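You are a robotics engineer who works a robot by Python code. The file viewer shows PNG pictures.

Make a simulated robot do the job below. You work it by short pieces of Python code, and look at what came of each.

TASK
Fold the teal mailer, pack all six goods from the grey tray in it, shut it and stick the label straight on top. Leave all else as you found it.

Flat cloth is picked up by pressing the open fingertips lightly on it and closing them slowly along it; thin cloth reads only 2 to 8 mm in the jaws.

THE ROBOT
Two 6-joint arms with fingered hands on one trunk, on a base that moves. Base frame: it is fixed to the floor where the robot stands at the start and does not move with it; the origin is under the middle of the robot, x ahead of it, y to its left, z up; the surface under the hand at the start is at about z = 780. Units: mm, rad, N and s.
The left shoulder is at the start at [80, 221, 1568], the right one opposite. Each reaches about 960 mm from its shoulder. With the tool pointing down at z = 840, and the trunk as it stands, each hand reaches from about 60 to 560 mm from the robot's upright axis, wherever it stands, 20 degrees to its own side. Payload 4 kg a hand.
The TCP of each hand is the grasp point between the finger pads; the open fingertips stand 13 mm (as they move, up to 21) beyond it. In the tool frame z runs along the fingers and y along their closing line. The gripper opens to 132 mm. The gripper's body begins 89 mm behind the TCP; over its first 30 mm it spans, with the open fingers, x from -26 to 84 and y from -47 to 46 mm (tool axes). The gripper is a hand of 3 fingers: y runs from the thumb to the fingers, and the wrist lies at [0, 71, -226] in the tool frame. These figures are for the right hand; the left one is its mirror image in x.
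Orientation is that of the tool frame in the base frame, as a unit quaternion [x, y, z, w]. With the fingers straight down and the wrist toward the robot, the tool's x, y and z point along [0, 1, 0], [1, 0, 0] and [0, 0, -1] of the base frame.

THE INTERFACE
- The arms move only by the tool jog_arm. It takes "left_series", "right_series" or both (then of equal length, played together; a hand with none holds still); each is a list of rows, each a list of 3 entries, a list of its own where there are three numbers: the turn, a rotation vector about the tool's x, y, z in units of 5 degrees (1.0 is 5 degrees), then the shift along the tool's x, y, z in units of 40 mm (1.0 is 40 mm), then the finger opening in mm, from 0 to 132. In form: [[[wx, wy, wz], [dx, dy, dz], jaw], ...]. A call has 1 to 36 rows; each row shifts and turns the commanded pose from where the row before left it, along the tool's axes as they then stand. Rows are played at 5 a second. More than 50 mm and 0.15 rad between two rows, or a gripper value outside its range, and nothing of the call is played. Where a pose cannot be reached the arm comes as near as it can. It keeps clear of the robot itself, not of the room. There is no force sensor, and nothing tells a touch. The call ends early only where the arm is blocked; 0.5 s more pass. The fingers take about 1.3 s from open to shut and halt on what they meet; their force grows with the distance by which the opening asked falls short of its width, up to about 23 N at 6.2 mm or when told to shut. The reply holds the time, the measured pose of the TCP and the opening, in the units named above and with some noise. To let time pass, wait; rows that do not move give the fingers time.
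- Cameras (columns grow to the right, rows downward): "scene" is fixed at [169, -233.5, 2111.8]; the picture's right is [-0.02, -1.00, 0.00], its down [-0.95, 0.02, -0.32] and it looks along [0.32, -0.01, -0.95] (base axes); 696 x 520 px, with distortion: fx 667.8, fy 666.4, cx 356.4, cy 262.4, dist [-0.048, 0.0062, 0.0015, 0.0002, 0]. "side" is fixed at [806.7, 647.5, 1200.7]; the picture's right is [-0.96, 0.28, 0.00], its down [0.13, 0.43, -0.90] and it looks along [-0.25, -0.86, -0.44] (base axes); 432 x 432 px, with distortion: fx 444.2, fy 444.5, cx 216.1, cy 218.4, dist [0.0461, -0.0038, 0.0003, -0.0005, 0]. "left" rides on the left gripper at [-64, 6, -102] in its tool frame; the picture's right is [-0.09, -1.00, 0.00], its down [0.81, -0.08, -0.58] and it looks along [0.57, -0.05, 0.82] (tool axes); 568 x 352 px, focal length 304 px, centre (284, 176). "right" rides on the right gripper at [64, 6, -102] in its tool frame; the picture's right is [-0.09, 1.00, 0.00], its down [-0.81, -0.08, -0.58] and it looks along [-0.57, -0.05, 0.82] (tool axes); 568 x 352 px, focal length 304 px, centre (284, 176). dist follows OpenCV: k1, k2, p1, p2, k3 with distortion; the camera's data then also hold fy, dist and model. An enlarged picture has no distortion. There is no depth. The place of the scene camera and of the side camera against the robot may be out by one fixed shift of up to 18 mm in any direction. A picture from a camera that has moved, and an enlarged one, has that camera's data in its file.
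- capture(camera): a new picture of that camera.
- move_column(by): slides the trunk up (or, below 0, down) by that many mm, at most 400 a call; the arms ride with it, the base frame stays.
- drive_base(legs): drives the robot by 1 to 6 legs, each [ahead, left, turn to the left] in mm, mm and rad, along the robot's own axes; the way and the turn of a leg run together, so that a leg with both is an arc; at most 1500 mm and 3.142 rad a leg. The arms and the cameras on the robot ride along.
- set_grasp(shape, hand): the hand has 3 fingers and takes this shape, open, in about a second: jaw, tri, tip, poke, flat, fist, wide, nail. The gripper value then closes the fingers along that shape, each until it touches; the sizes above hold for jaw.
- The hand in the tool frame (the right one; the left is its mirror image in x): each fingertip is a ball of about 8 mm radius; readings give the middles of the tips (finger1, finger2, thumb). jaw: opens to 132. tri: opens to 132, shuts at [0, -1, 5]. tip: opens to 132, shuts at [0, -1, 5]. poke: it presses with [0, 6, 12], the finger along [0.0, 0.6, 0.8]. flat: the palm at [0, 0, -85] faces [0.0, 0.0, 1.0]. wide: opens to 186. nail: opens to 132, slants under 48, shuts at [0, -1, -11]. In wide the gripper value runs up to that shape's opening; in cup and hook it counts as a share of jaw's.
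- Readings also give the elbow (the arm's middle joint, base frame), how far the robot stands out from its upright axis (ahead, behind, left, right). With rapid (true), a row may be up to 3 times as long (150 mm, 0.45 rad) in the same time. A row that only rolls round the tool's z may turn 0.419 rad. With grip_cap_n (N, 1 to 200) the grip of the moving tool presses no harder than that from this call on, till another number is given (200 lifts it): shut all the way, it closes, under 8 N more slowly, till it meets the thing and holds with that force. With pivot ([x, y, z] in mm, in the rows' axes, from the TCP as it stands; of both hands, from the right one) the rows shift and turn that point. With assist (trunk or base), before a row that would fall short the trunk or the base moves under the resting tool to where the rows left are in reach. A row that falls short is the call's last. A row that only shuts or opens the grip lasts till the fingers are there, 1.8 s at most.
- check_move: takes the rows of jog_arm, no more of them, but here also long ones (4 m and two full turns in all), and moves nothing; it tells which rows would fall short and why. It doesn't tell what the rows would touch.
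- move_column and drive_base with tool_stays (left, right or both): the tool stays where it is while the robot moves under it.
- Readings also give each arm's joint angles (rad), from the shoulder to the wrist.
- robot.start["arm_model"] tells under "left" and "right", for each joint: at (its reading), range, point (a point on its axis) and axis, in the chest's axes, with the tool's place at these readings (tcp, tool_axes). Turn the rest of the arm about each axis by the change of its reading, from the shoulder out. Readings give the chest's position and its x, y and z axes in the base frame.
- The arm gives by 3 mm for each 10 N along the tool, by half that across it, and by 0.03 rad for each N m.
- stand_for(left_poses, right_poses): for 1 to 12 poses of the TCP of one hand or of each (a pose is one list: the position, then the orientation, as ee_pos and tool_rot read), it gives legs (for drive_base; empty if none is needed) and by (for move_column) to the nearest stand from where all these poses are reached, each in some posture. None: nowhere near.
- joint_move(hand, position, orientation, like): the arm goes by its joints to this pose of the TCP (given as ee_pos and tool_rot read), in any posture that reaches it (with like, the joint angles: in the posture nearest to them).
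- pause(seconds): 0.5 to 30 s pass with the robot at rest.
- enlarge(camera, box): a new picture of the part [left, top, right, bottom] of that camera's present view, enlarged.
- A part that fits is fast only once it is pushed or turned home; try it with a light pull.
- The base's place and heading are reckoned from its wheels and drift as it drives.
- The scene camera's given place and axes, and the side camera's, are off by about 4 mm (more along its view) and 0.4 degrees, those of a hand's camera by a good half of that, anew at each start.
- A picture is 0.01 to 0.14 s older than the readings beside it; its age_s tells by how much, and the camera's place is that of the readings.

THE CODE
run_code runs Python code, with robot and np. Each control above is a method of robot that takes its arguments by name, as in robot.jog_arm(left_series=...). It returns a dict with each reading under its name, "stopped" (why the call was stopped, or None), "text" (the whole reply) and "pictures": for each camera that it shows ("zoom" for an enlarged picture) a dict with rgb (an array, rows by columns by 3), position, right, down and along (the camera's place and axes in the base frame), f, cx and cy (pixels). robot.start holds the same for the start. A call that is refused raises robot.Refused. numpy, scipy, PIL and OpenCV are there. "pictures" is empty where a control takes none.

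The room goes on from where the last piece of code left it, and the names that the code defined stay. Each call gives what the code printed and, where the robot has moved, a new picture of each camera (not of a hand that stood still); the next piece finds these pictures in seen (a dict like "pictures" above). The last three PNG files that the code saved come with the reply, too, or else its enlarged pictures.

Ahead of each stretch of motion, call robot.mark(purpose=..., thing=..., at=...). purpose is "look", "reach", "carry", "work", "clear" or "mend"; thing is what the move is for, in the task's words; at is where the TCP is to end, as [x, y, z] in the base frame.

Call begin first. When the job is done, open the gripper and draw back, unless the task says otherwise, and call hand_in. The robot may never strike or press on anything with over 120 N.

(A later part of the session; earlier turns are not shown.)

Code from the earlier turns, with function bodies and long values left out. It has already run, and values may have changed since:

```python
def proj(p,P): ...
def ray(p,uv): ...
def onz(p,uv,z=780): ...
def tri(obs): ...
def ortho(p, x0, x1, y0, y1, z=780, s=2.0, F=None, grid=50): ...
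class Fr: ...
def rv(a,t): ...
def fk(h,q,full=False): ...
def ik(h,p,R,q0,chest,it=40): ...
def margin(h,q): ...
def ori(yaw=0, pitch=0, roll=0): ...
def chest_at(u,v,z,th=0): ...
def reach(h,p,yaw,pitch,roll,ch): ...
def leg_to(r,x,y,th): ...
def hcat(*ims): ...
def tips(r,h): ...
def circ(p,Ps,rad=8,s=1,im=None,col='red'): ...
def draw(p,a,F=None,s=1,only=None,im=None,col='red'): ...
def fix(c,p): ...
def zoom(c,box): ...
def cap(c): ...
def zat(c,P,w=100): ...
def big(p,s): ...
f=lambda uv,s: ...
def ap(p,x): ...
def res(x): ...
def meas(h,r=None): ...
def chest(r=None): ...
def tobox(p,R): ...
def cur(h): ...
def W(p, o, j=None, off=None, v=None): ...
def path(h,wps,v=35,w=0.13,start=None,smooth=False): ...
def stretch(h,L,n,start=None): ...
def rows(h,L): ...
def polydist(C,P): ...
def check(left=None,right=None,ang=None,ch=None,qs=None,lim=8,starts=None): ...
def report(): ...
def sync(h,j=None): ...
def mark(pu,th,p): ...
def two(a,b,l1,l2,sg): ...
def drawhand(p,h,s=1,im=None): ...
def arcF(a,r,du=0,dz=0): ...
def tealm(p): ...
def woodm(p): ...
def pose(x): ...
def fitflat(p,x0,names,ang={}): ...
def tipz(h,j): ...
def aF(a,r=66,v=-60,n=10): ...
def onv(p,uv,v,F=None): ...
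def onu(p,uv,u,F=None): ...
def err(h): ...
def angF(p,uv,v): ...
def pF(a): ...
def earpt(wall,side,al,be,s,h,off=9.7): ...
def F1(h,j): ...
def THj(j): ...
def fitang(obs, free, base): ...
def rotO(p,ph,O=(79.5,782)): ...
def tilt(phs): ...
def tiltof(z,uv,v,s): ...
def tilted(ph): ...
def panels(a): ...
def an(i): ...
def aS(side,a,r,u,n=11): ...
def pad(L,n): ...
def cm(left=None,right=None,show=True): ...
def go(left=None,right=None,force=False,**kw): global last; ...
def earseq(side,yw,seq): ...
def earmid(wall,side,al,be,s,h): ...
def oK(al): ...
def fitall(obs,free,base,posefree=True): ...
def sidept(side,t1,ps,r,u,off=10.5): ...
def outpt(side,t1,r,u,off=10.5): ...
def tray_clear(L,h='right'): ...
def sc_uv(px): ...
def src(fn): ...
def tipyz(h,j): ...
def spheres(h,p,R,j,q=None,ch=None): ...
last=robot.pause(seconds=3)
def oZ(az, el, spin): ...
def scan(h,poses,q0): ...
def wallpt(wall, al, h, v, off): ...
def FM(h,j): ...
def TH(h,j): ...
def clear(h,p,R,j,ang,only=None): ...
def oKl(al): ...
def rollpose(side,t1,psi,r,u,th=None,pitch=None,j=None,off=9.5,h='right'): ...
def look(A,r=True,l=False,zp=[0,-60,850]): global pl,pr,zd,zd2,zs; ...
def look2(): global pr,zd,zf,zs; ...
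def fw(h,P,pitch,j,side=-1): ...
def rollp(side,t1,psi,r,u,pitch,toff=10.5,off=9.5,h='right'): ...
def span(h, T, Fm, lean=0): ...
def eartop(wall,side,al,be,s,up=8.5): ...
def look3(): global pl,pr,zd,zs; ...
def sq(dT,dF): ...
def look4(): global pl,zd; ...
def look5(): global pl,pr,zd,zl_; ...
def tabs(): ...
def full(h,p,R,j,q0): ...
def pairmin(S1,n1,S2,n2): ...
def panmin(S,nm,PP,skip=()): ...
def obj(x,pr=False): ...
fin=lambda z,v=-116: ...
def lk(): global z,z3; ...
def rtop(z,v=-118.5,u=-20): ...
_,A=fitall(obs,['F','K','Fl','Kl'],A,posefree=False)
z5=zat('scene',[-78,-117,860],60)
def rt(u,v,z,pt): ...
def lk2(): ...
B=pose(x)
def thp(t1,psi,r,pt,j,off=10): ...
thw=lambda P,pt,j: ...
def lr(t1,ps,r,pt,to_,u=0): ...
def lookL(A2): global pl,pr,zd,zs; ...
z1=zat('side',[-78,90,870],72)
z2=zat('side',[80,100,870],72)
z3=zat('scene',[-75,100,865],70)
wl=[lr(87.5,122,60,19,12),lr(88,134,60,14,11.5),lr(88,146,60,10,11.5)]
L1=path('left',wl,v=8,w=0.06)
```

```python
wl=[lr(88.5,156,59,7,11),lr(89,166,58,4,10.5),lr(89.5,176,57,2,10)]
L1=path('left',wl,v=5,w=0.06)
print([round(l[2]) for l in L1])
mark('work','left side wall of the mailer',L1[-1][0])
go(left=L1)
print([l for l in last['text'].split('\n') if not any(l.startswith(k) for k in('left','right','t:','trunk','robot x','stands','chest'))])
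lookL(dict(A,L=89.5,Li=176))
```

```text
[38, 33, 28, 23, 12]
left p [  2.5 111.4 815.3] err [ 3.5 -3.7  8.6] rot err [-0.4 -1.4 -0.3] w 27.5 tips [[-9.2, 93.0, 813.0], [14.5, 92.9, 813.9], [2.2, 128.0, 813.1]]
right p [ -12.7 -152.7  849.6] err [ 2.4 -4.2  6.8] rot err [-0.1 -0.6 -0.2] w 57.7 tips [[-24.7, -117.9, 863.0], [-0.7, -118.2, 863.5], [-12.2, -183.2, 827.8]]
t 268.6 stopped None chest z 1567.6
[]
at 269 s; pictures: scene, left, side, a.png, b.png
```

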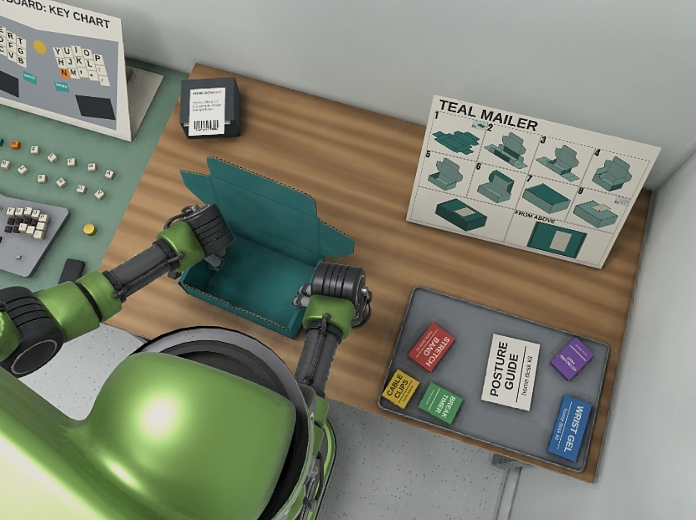

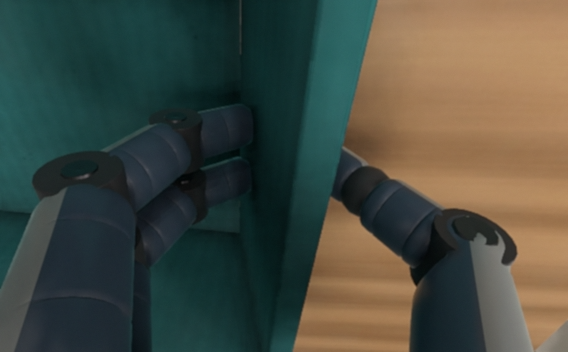

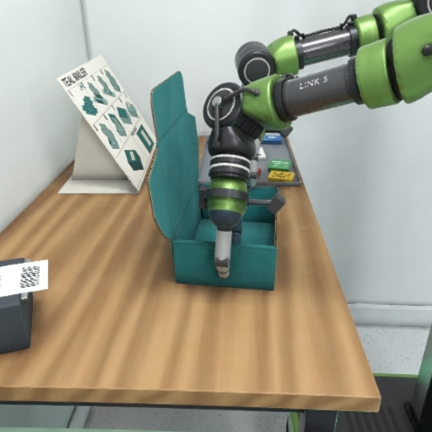

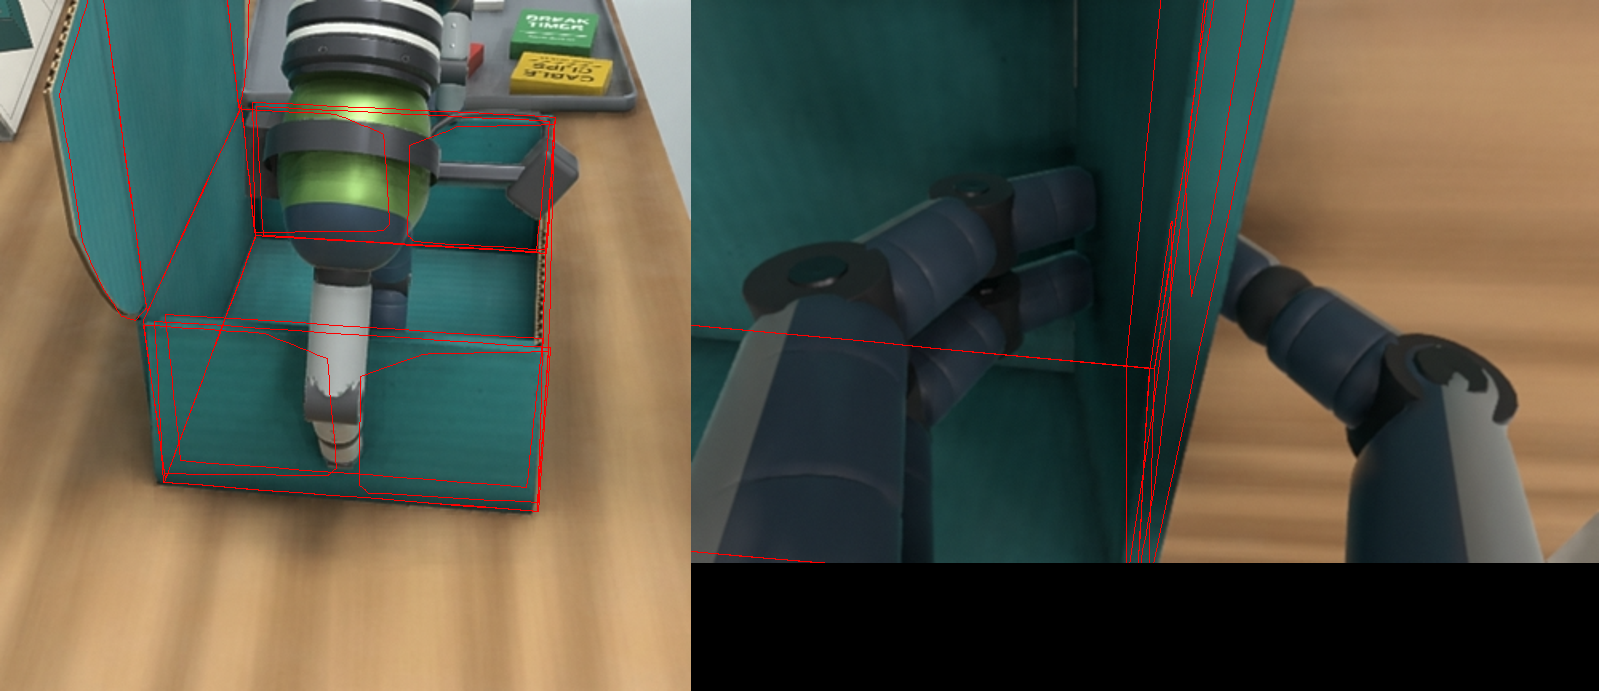

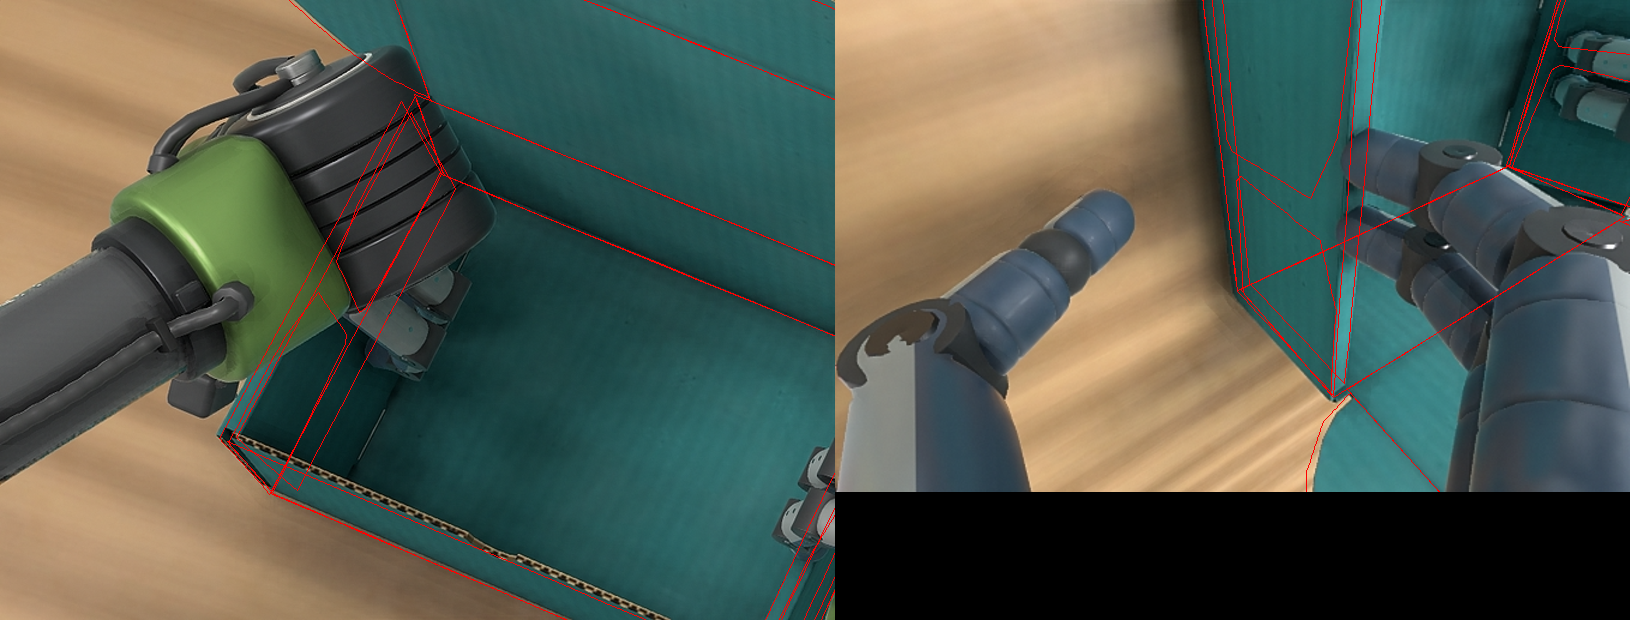

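```python
z1=zat('scene',[-50,100,800],80);z2=zat('right',[0,95,800],140);z3=zat('left',[-20,100,800],300);z4=zat('side',[0,115,862],130)
hcat(big(z1,1.3),big(z2,1.5)).save('a.png');hcat(big(z3,1.6),big(z4,1.6)).save('b.png')
```

```text
at 269 s; pictures: a.png, b.png
```

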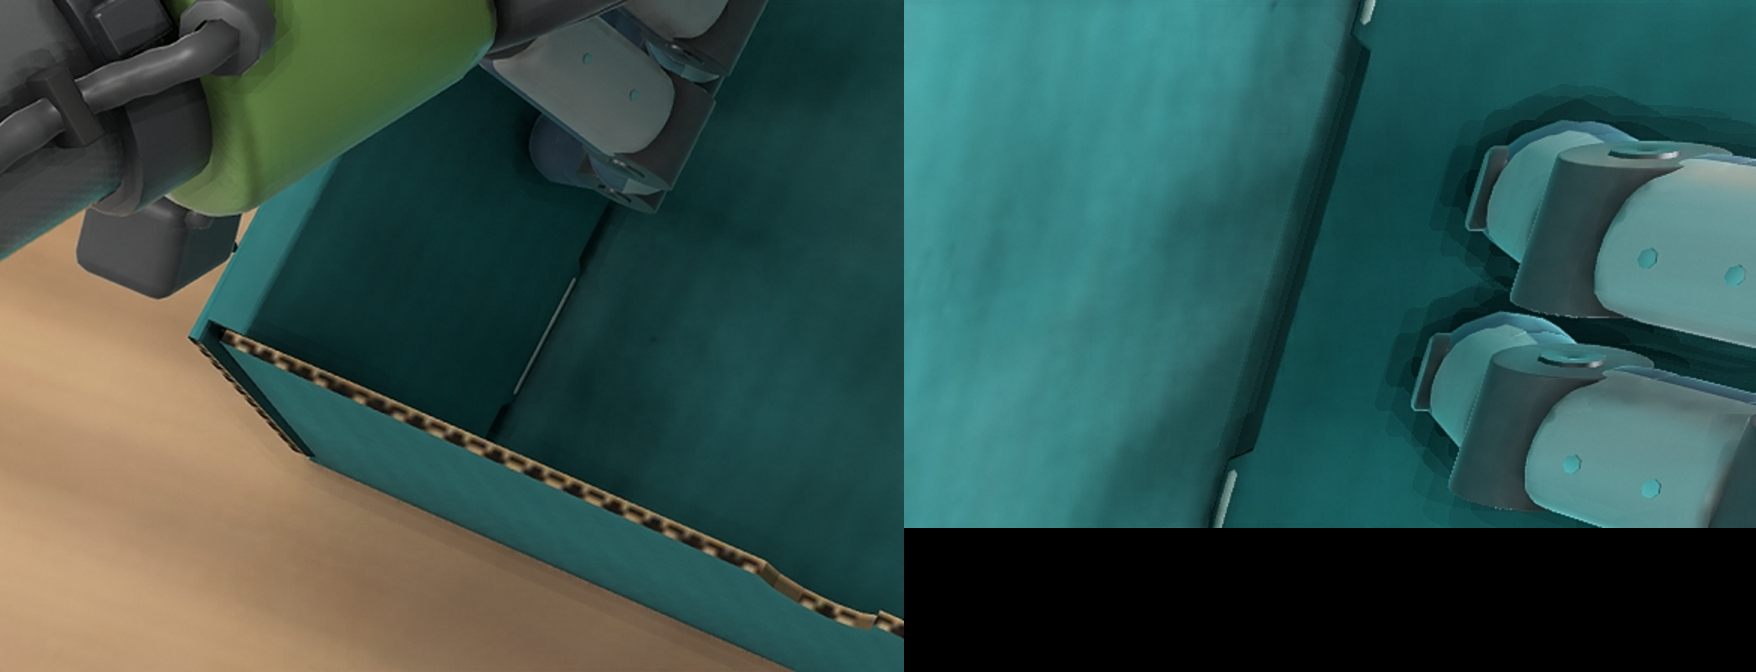

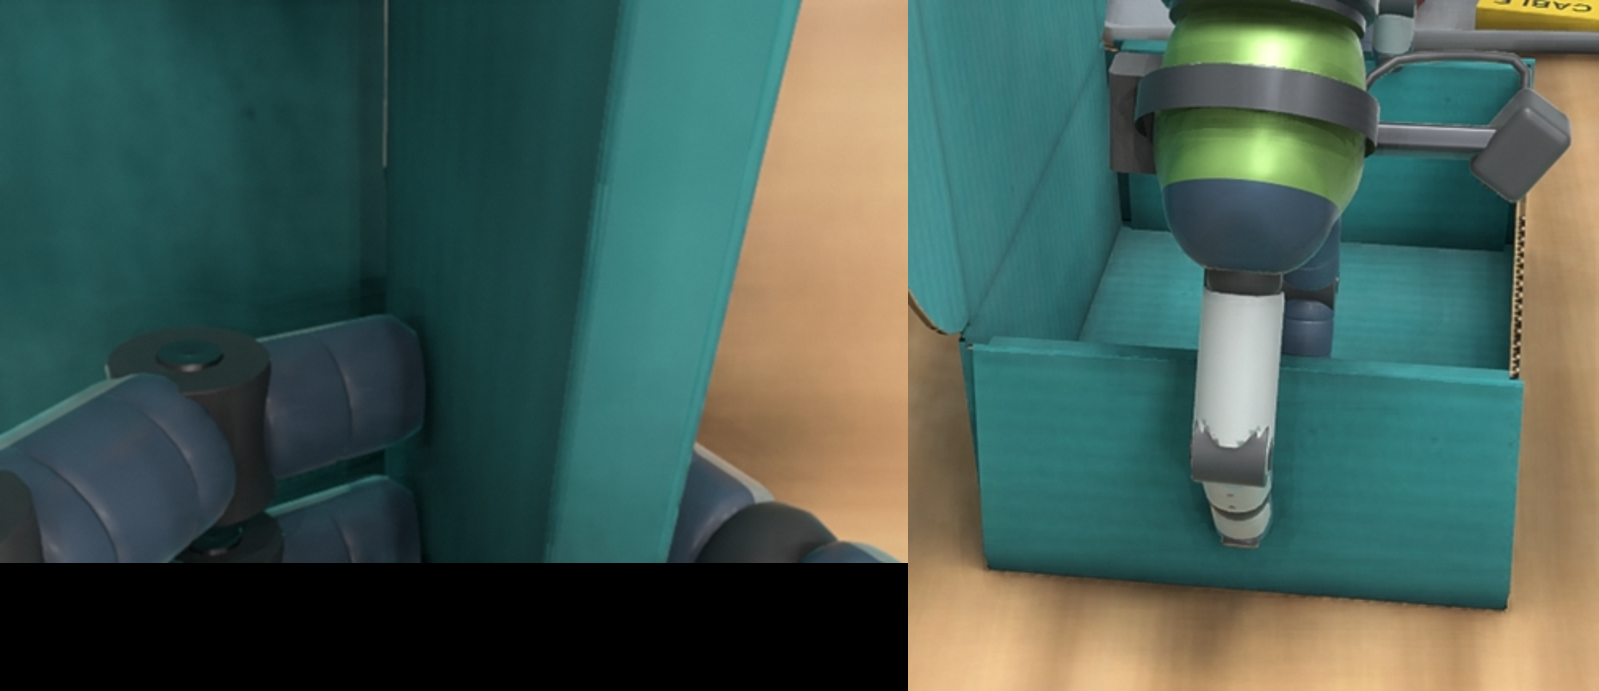

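```python
X,e=tri([(z1,f((575,279),1.3)),(z2,f((1368-904,22),1.5)),(z3,f((385,166),1.6))]);print(B.inv(X),e)
for z in (783,785,787): print(z,B.inv(onz(z1,f((575,279),1.3),z)).round(1),B.inv(onz(z1,f((515,393),1.3),z)).round(1),B.inv(onz(z2,f((1368-904,22),1.5),z)).round(1),B.inv(onz(z2,f((1233-904,470),1.5),z)).round(1),B.inv(onz(z3,f((385,166),1.6),z)).round(1))
print(onv(z4,f((1520-908,382),1.6),120.5),onv(z4,f((975-908,348),1.6),120.5),onv(z4,f((990-908,338),1.6),112),B.inv(onz(z4,f((1506-908,608),1.6),780.5)),B.inv(onz(z4,f((988-908,568),1.6),780.5)))
```

```text
[-28.59901171  88.98813411 788.23252445] [np.float64(0.2917660290626382), np.float64(1.3329035420267419), np.float64(1.5109178349839008)]
783 [-27.7  91.  783. ] [-51.9  91.  783. ] [-28.4  97.9 783. ] [ 32.2  96.3 783. ] [-25.6  87.9 783. ]
785 [-28.1  90.3 785. ] [-52.3  90.4 785. ] [-29.   94.1 785. ] [ 30.8  92.6 785. ] [-26.2  88.2 785. ]
787 [-28.5  89.6 787. ] [-52.7  89.7 787. ] [-29.6  90.4 787. ] [ 29.5  88.9 787. ] [-26.7  88.5 787. ]
[-76.93281994 120.5        859.74683528] [ 82.70526059 120.5        859.00295115] [ 80.09846555 112.         857.85593396] [-77.3127233 119.8233067 780.5      ] [ 82.27585999 120.04680081 780.5       ]
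at 269 s; pictures: none, as the robot has not moved
```

```python
L1=path('left',[W([0,114,812.5],(-90,7,0),8),W([0,116,813],(-90,11,0),4)],v=3,w=0.05)
mark('work','left side wall of the mailer',L1[-1][0])
go(left=L1+[L1[-1]]*2)
z1=zat('scene',[-50,100,800],80);z2=zat('right',[0,95,800],140);z3=zat('left',[-20,100,800],300);z4=zat('side',[0,115,862],130)
hcat(big(z1,1.3),big(z2,1.5)).save('a.png');hcat(big(z3,1.6),big(z4,1.6)).save('b.png')
```

```text
left p [  3.8 116.2 818.3] err [3.8 0.2 5.3] rot err [ 0.2 -1.1 -0.1] w 17.3 tips [[-8.3, 105.7, 818.5], [15.8, 106.3, 816.8], [3.6, 127.2, 815.0]]
right p [ -12.4 -152.   850. ] err [ 2.6 -3.5  7.2] rot err [-0.  -0.5 -0.3] w 57.0 tips [[-24.4, -117.3, 863.4], [0.1, -118.6, 864.0], [-12.0, -182.5, 828.2]]
t 270.6 stopped None chest z 1567.2
at 271 s; pictures: scene, left, side, a.png, b.png
```

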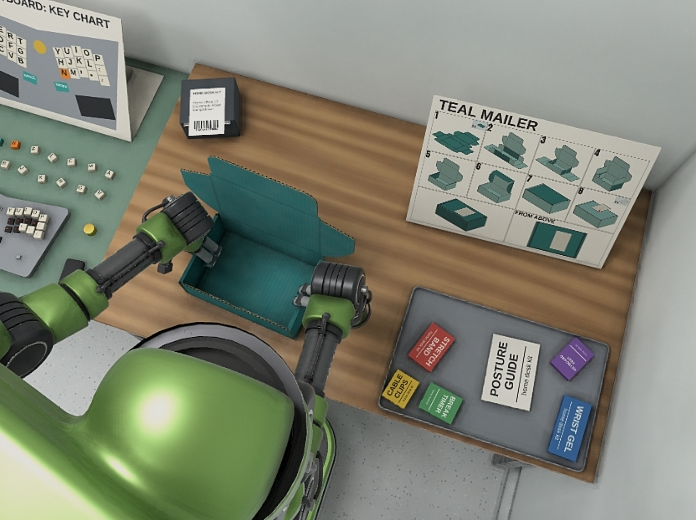

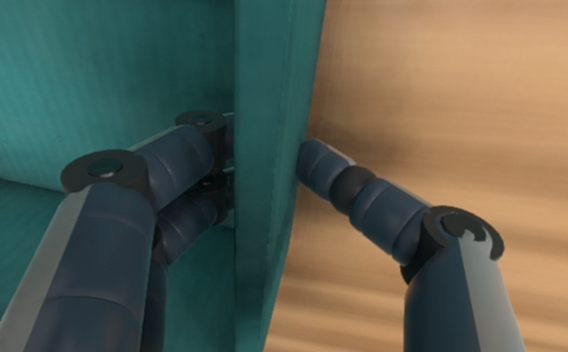

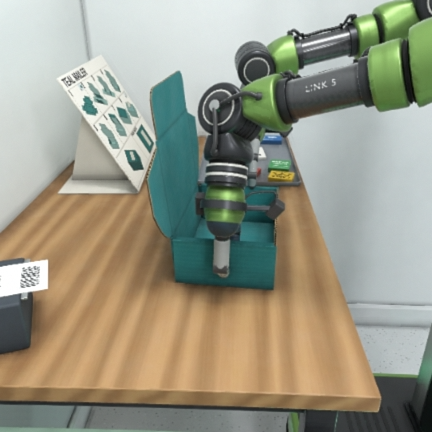

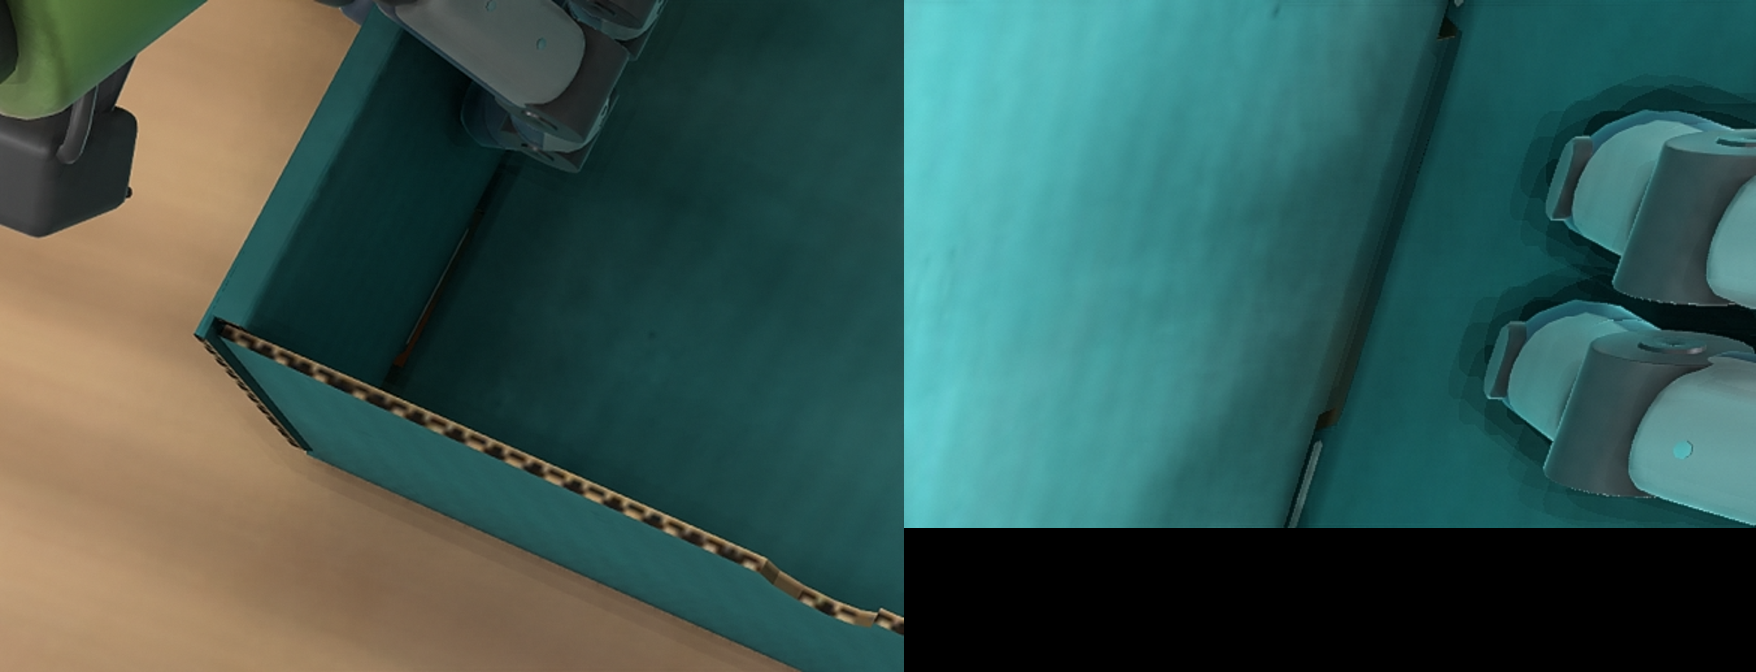

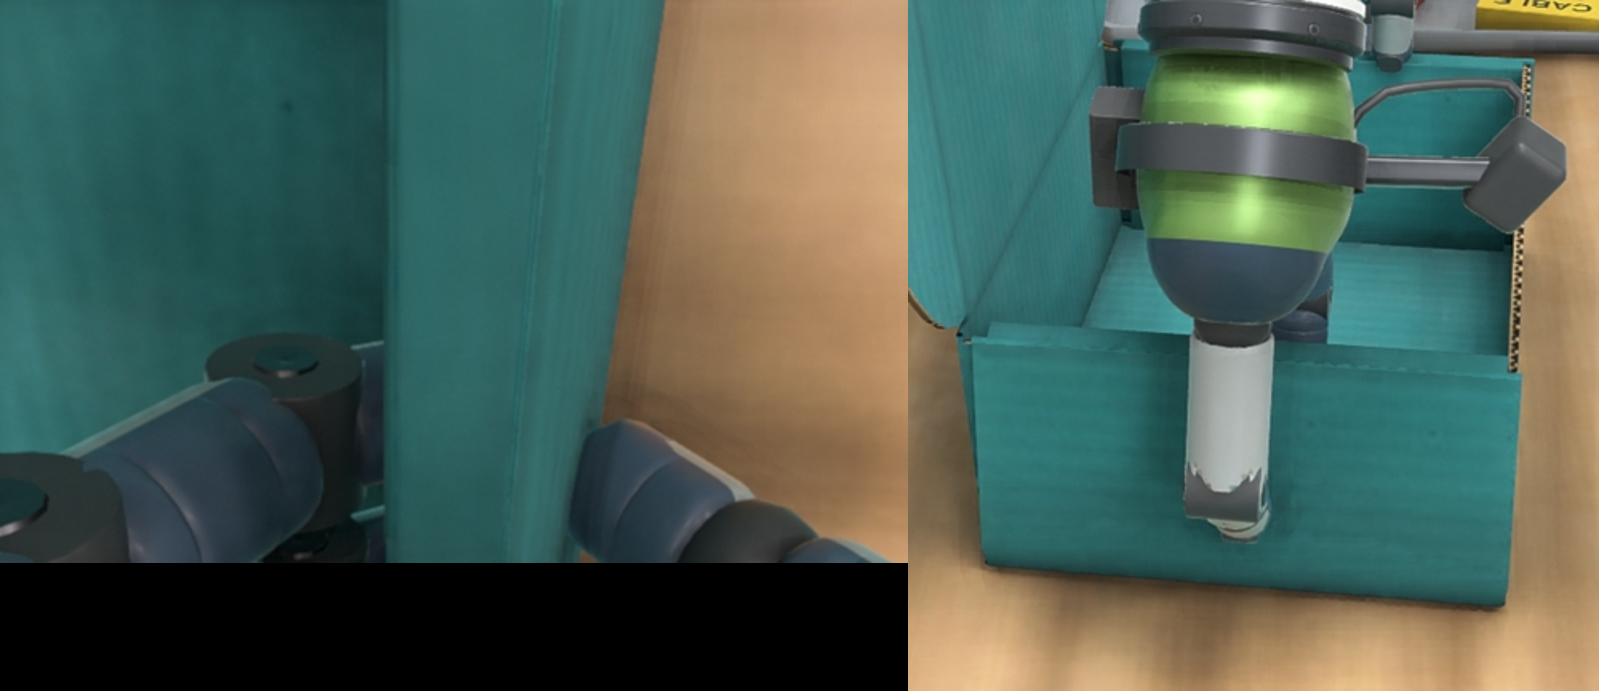

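```python
A.update(L=90,Li=180,Fl=90,Kl=90)
x,_=fitall([(z4,f((1505-908,605),1.6),'base',1),(z4,f((985-908,566),1.6),'base',2)],[],A)
ch=chest()
L1=path('left',[W([0,116,811],(-90,4,26),4)],v=5,w=0.07)
q=check(left=L1,ang=A,lim=14)
def rtop(u,v,z,pt=44,yaw=80,j=60): return W([u,v,z],(yaw,pt,0),j,FM('right',j))
pr0,Rr0,jr0=cur('right')
wr=[(pr0+[0,0,20],Rr0,jr0,10),rtop(-5,-100,935,32,88),rtop(20,20,935,40,84),rtop(36,100,895),rtop(38,114,880),rtop(38,114,870)]
R1=path('right',wr,v=35)
print(len(R1))
q2=check(right=R1,left=[L1[-1]],ang=A,lim=14,qs=q)
```

```text
[3.69 1.44 0.34] {} res [-0.4 -0.   0.4  0.2]
rows 7 margins {'left': (np.float64(0.61), 'j6', 0), 'right': (np.float64(0.65), 'j6', 6)} max dq {'left': np.float64(0.1), 'right': np.float64(0.04)}
   left/f1tip/Fl (2.8, 6); left/f1d/Fl (9.4, 0); left/f2tip/Fl (11.7, 0); left/thtip/Fl (0.3, 0); left/thd/Fl (6.3, 6); left/f1tip/Kl (9.9, 6); left/f2tip/Kl (2.8, 6); left/f2d/Kl (9.4, 0); left/thtip/Kl (0.5, 6); left/thd/Kl (7.7, 0); left/f1tip/L (4.8, 6); left/f1d/L (11.4, 0); left/f1p/L (12.9, 0); left/f2tip/L (4.8, 6); left/f2d/L (11.4, 0); left/f2p/L (13.4, 0); left/thtip/L (-2.9, 0); left/thd/L (4.1, 6); left/f1tip/Li (-1.2, 6); left/f1d/Li (5.4, 0); left/f1m/Li (8.6, 0); left/f1p/Li (7.5, 0); left/f2tip/Li (-1.2, 6); left/f2d/Li (5.4, 0); left/f2m/Li (8.5, 0); left/f2p/Li (8.3, 0); left/thtip/Li (3.1, 0); left/thd/Li (10.1, 6); hands ((166.5), 'wrist', 'wrist', 4); left/f1tip/table (13.9, 6)
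13
rows 13 margins {'left': (np.float64(0.76), 'j6', 12), 'right': (np.float64(0.43), 'j6', 3)} max dq {'left': 0, 'right': np.float64(0.11)}
   left/f1tip/table (13.9, 12); left/f1tip/Fl (2.8, 0); left/f1d/Fl (9.8, 12); left/f2tip/Fl (11.8, 0); left/thtip/Fl (1.9, 0); left/thd/Fl (6.3, 0); left/f1tip/Kl (9.9, 0); left/f2tip/Kl (2.8, 0); left/f2d/Kl (9.8, 12); left/thtip/Kl (0.5, 12); left/thd/Kl (8.1, 12); left/f1tip/L (4.8, 0); left/f1d/L (11.8, 12); left/f2tip/L (4.8, 0); left/f2d/L (11.8, 12); left/thtip/L (-2.3, 12); left/thd/L (4.1, 12); left/f1tip/Li (-1.2, 0); left/f1d/Li (5.8, 12); left/f1m/Li (13.2, 12); left/f1p/Li (9.0, 12); left/f2tip/Li (-1.2, 0); left/f2d/Li (5.8, 12); left/f2m/Li (13.2, 12); left/f2p/Li (11.7, 12); left/thtip/Li (3.7, 12); left/thd/Li (10.1, 12); right/f1tip/Fr (5.5, 0); right/f1tip/R (-0.6, 0); right/f1d/R (7.8, 0); right/f2tip/R (-0.6, 0); right/f2d/R (7.8, 0); right/f1tip/Ri (-2.7, 0); right/f1d/Ri (7.3, 0); right/f2tip/Ri (-2.7, 0); right/f2d/Ri (7.3, 0); hands ((19.8), 'wrist', 'cam', 10); right/f1tip/L (0.9, 12); right/f2tip/L (3.0, 12); right/f1tip/Li (0.7, 12); right/f2tip/Li (0.4, 12); right/f1tip/Kl (6.6, 12); right/f2tip/Kl (5.2, 12); right/f1d/L (10.9, 12); right/f2d/L (12.7, 12); right/f1d/Li (9.6, 12); right/f2d/Li (10.3, 12)
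at 271 s; pictures: none, as the robot has not moved
```

```python
x,_=fitall([(z4,f((1505-908,605),1.6),'base',1),(z4,f((985-908,566),1.6),'base',2),(z4,f((1532-908,64),1.6),'R',1),(z4,f((1520-908,376),1.6),'L',1),(z4,f((973-908,341),1.6),'L',2)],[],A)
print(panels(A)['R'].round(1),panels(A)['L'].round(1))
```

```text
[ 2.79  1.69 -0.14] {} res [-0.5  0.5  0.4 -0.1  0.  -1.4  0.1  0.6  0.   0.1]
[[ -80.  -119.5  781.2]
 [ -80.  -119.5  860.7]
 [  80.  -119.5  860.7]
 [  80.  -119.5  781.2]] [[-80.  119.5 781.2]
 [-80.  119.5 860.7]
 [ 80.  119.5 860.7]
 [ 80.  119.5 781.2]]
at 271 s; pictures: none, as the robot has not moved
```

```python
B=pose([2,0.5,-0.35])
pl0,Rl0,_=cur('left');print(pl0)
L1=path('left',[W([pl0[0]+1,pl0[1],811.5],(-90,4,26),4)],v=5,w=0.07)
pr0,Rr0,jr0=cur('right')
wr=[(pr0+[0,-1,20],Rr0,jr0,10),rtop(-5,-100,935,32,88),rtop(22,20,935,40,84),rtop(37,100,897),rtop(38,113,882)]
R1=[cur('right')]*len(L1)+path('right',wr,v=35)
mark('reach','top of the left side wall',R1[-1][0])
go(left=L1,right=R1)
def lk3():
    global z1,z2,z3,z4,z5
    z3=zat('left',[0,112,783],300);z2=zat('right',[30,112,830],400);z4=zat('side',[0,115,840],150);z5=zat('side',[0,-112,820],110)
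    hcat(big(z3,1.5),big(z2,1.5)).save('a.png');hcat(draw(z4,A,s=1.6),draw(z5,A,s=1.6)).save('b.png')
lk3()
```

```text
[ -2.70550765 115.4856278  813.        ]
left p [  2.  113.1 815.4] err [ 3.7 -2.4  3.9] rot err [ 0.1 -0.9 -0. ] w 12.4 tips [[-7.8, 102.8, 807.7], [13.8, 102.4, 818.3], [3.4, 124.0, 813.0]]
right p [ 35.5  80.3 852.2] err [ 2.9 -2.3 -7. ] rot err [-1.9 -0.1 -0.7] w 59.7 tips [[29.2, 113.6, 873.6], [53.4, 109.5, 874.1], [31.4, 54.1, 823.8]]
t 275.3 stopped None chest z 1567.9
at 275 s; pictures: scene, right, left, side, a.png, b.png
```

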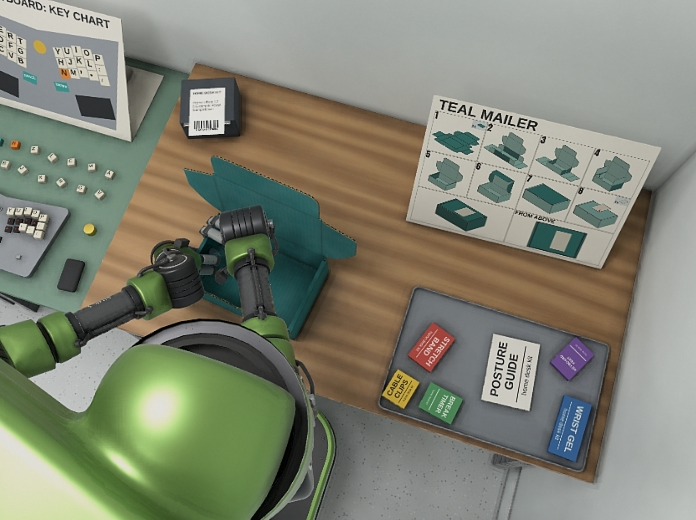

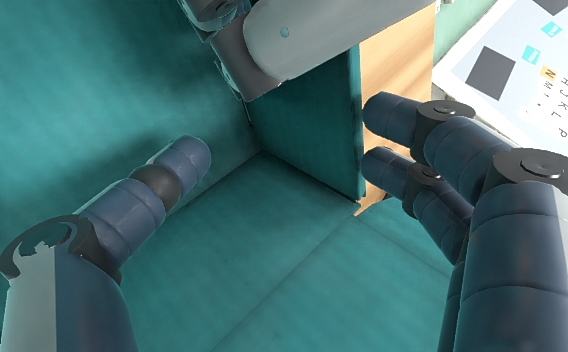

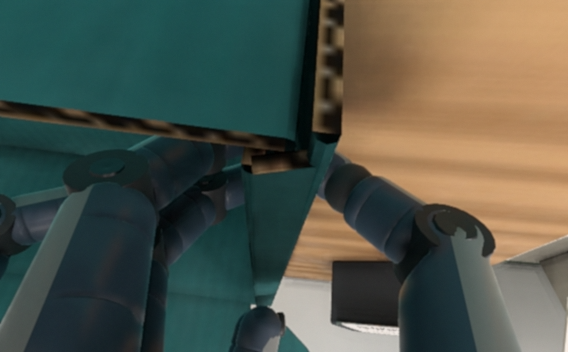

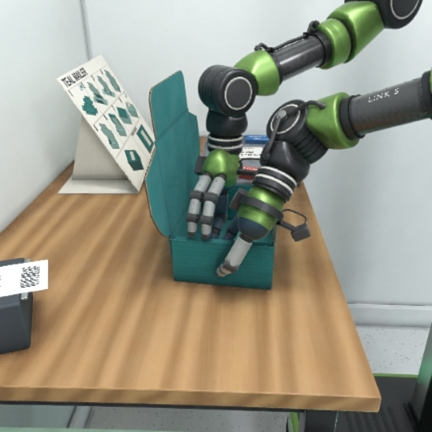

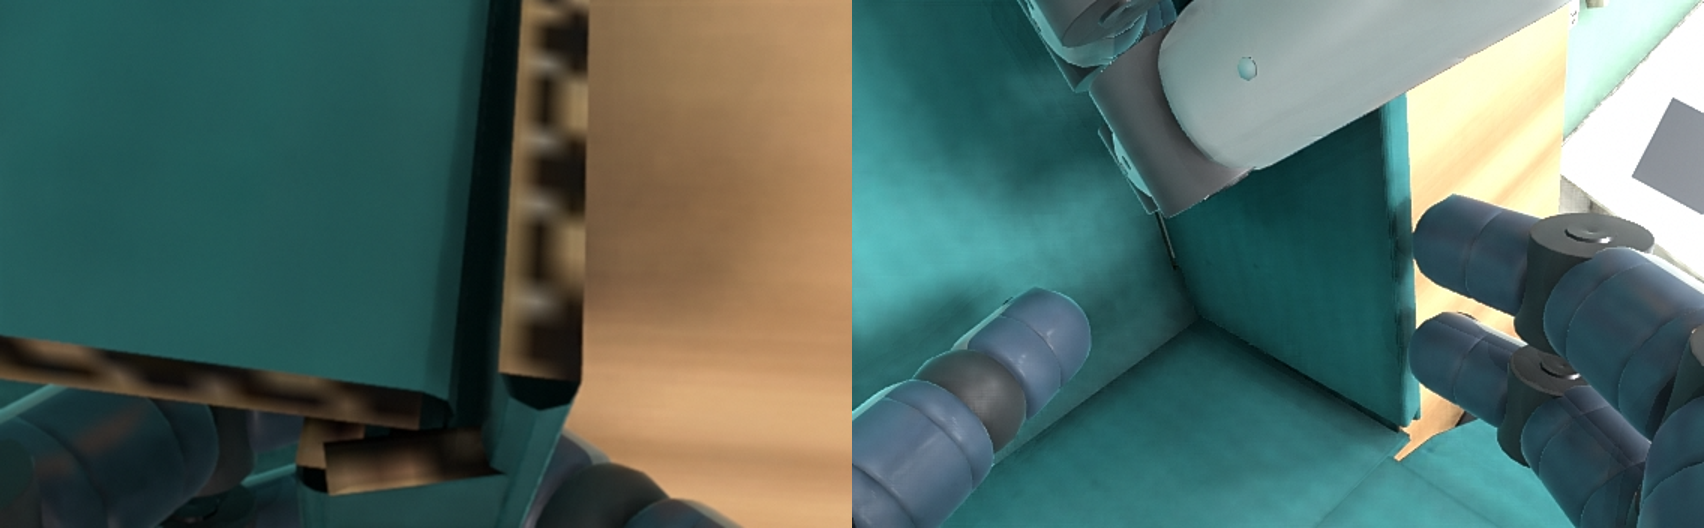

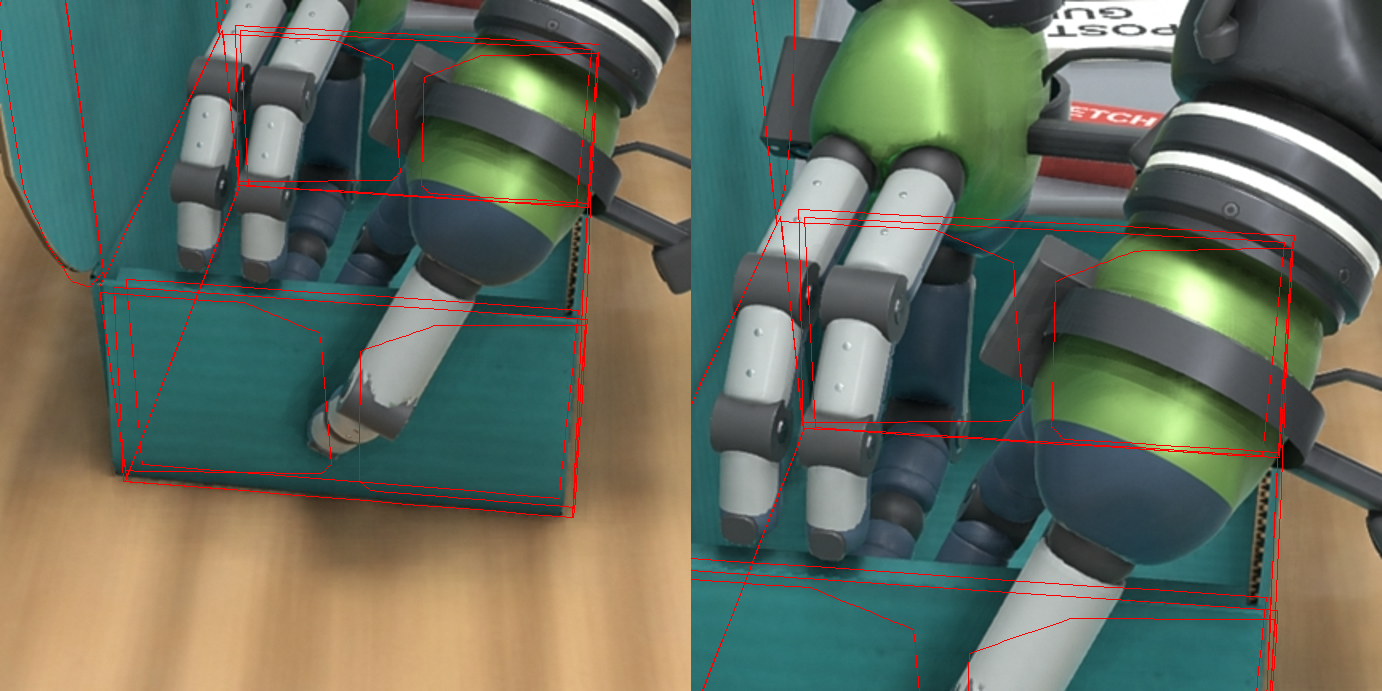

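```python
sync('right',60)
R1=path('right',[rtop(42,113,871,43,82),rtop(42,115.5,856,43,82)],v=4)
pl0,Rl0,_=cur('left')
L1=stretch('left',path('left',[(pl0+[-1,0.5,-2],Rl0,4,None)]),len(R1))
mark('work','top of the left side wall',R1[-1][0])
go(left=L1,right=R1)
def lk3():
    global z1,z2,z3,z4,z5
    pl=cap('left');z2=zat('right',[42,112,783],120);z4=zat('side',[0,115,840],150);z1=zat('scene',[-45,108,790],70)
    hcat(big(pl,1.5),big(z2,1.5)).save('a.png');hcat(draw(z4,A,s=1.6),big(z1,1.2)).save('b.png')
lk3()
```

```text
left p [  1.9 115.  815.9] err [ 4.7 -0.9  6.4] rot err [ 0.1 -1.  -0. ] w 12.5 tips [[-7.9, 104.8, 808.2], [13.7, 104.3, 818.9], [3.3, 125.9, 813.5]]
right p [ 39.   85.1 839. ] err [1.3 0.5 5.3] rot err [ 1.5 -0.5  0.3] w 65.7 tips [[31.2, 121.2, 865.7], [55.8, 118.4, 866.7], [36.3, 60.0, 809.5]]
t 277.1 stopped None chest z 1567.4
at 277 s; pictures: scene, right, side, a.png, b.png
```

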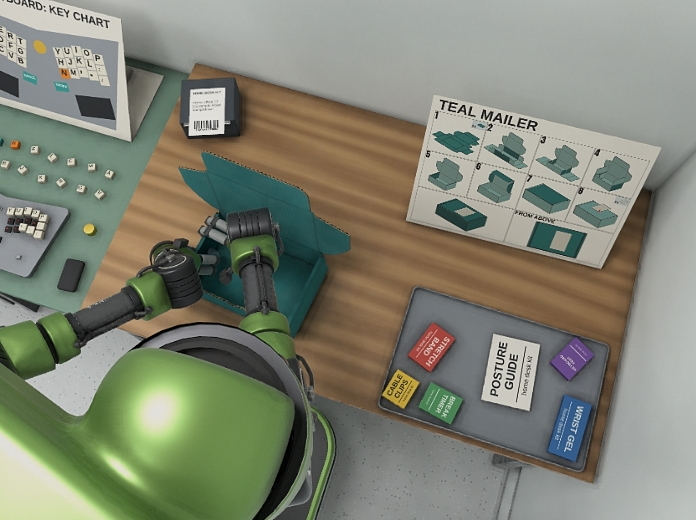

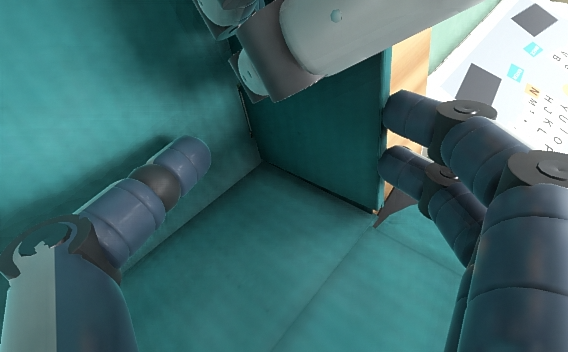

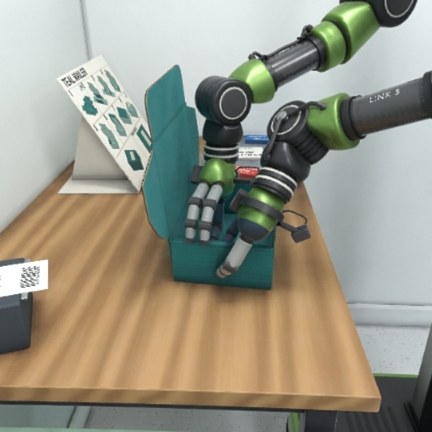

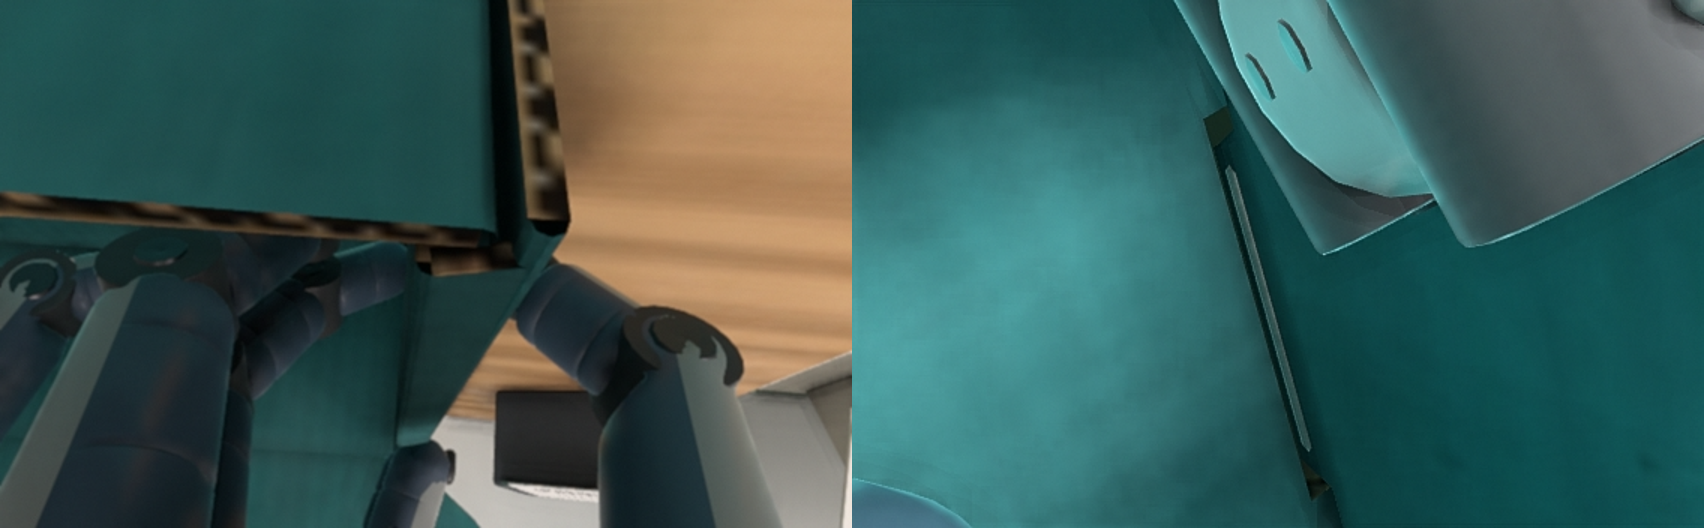

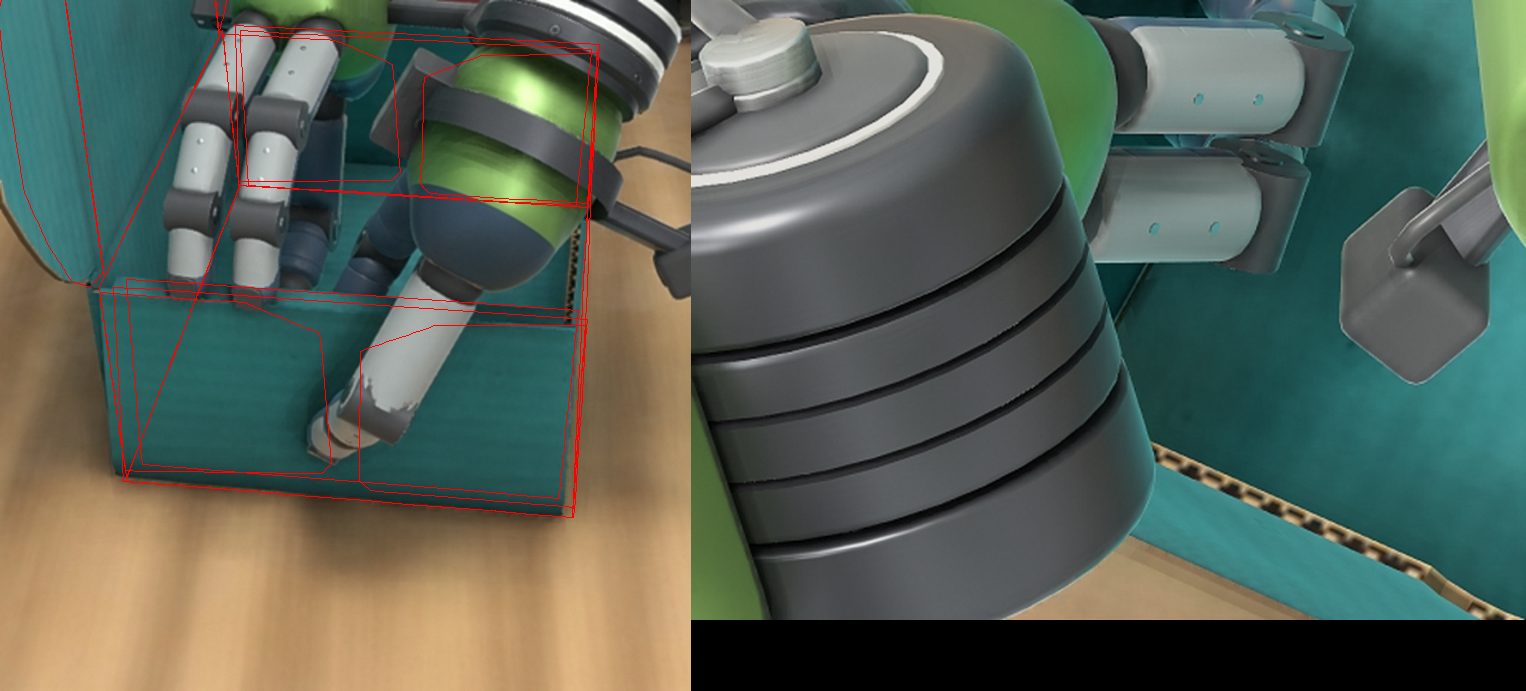

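```python
R1=path('right',[rtop(41,108,855,43,82),rtop(41,107,850,43,82)],v=3)
mark('work','top of the left side wall',R1[-1][0])
go(right=R1)
lk3()
```

```text
left p [  3.  113.9 816.2] err [ 5.7 -2.1  6.7] rot err [ 0.1 -1.3 -0.1] w 12.5 tips [[-6.7, 103.6, 808.5], [14.7, 103.2, 819.2], [4.4, 124.7, 813.8]]
right p [ 38.9  80.7 839.4] err [ 2.3  4.6 11.7] rot err [ 2.6 -1.2  0.5] w 64.0 tips [[30.9, 114.6, 865.2], [54.9, 112.0, 865.8], [36.7, 56.2, 809.4]]
t 278.8 stopped None chest z 1567.7
at 279 s; pictures: scene, right, side, a.png, b.png
```

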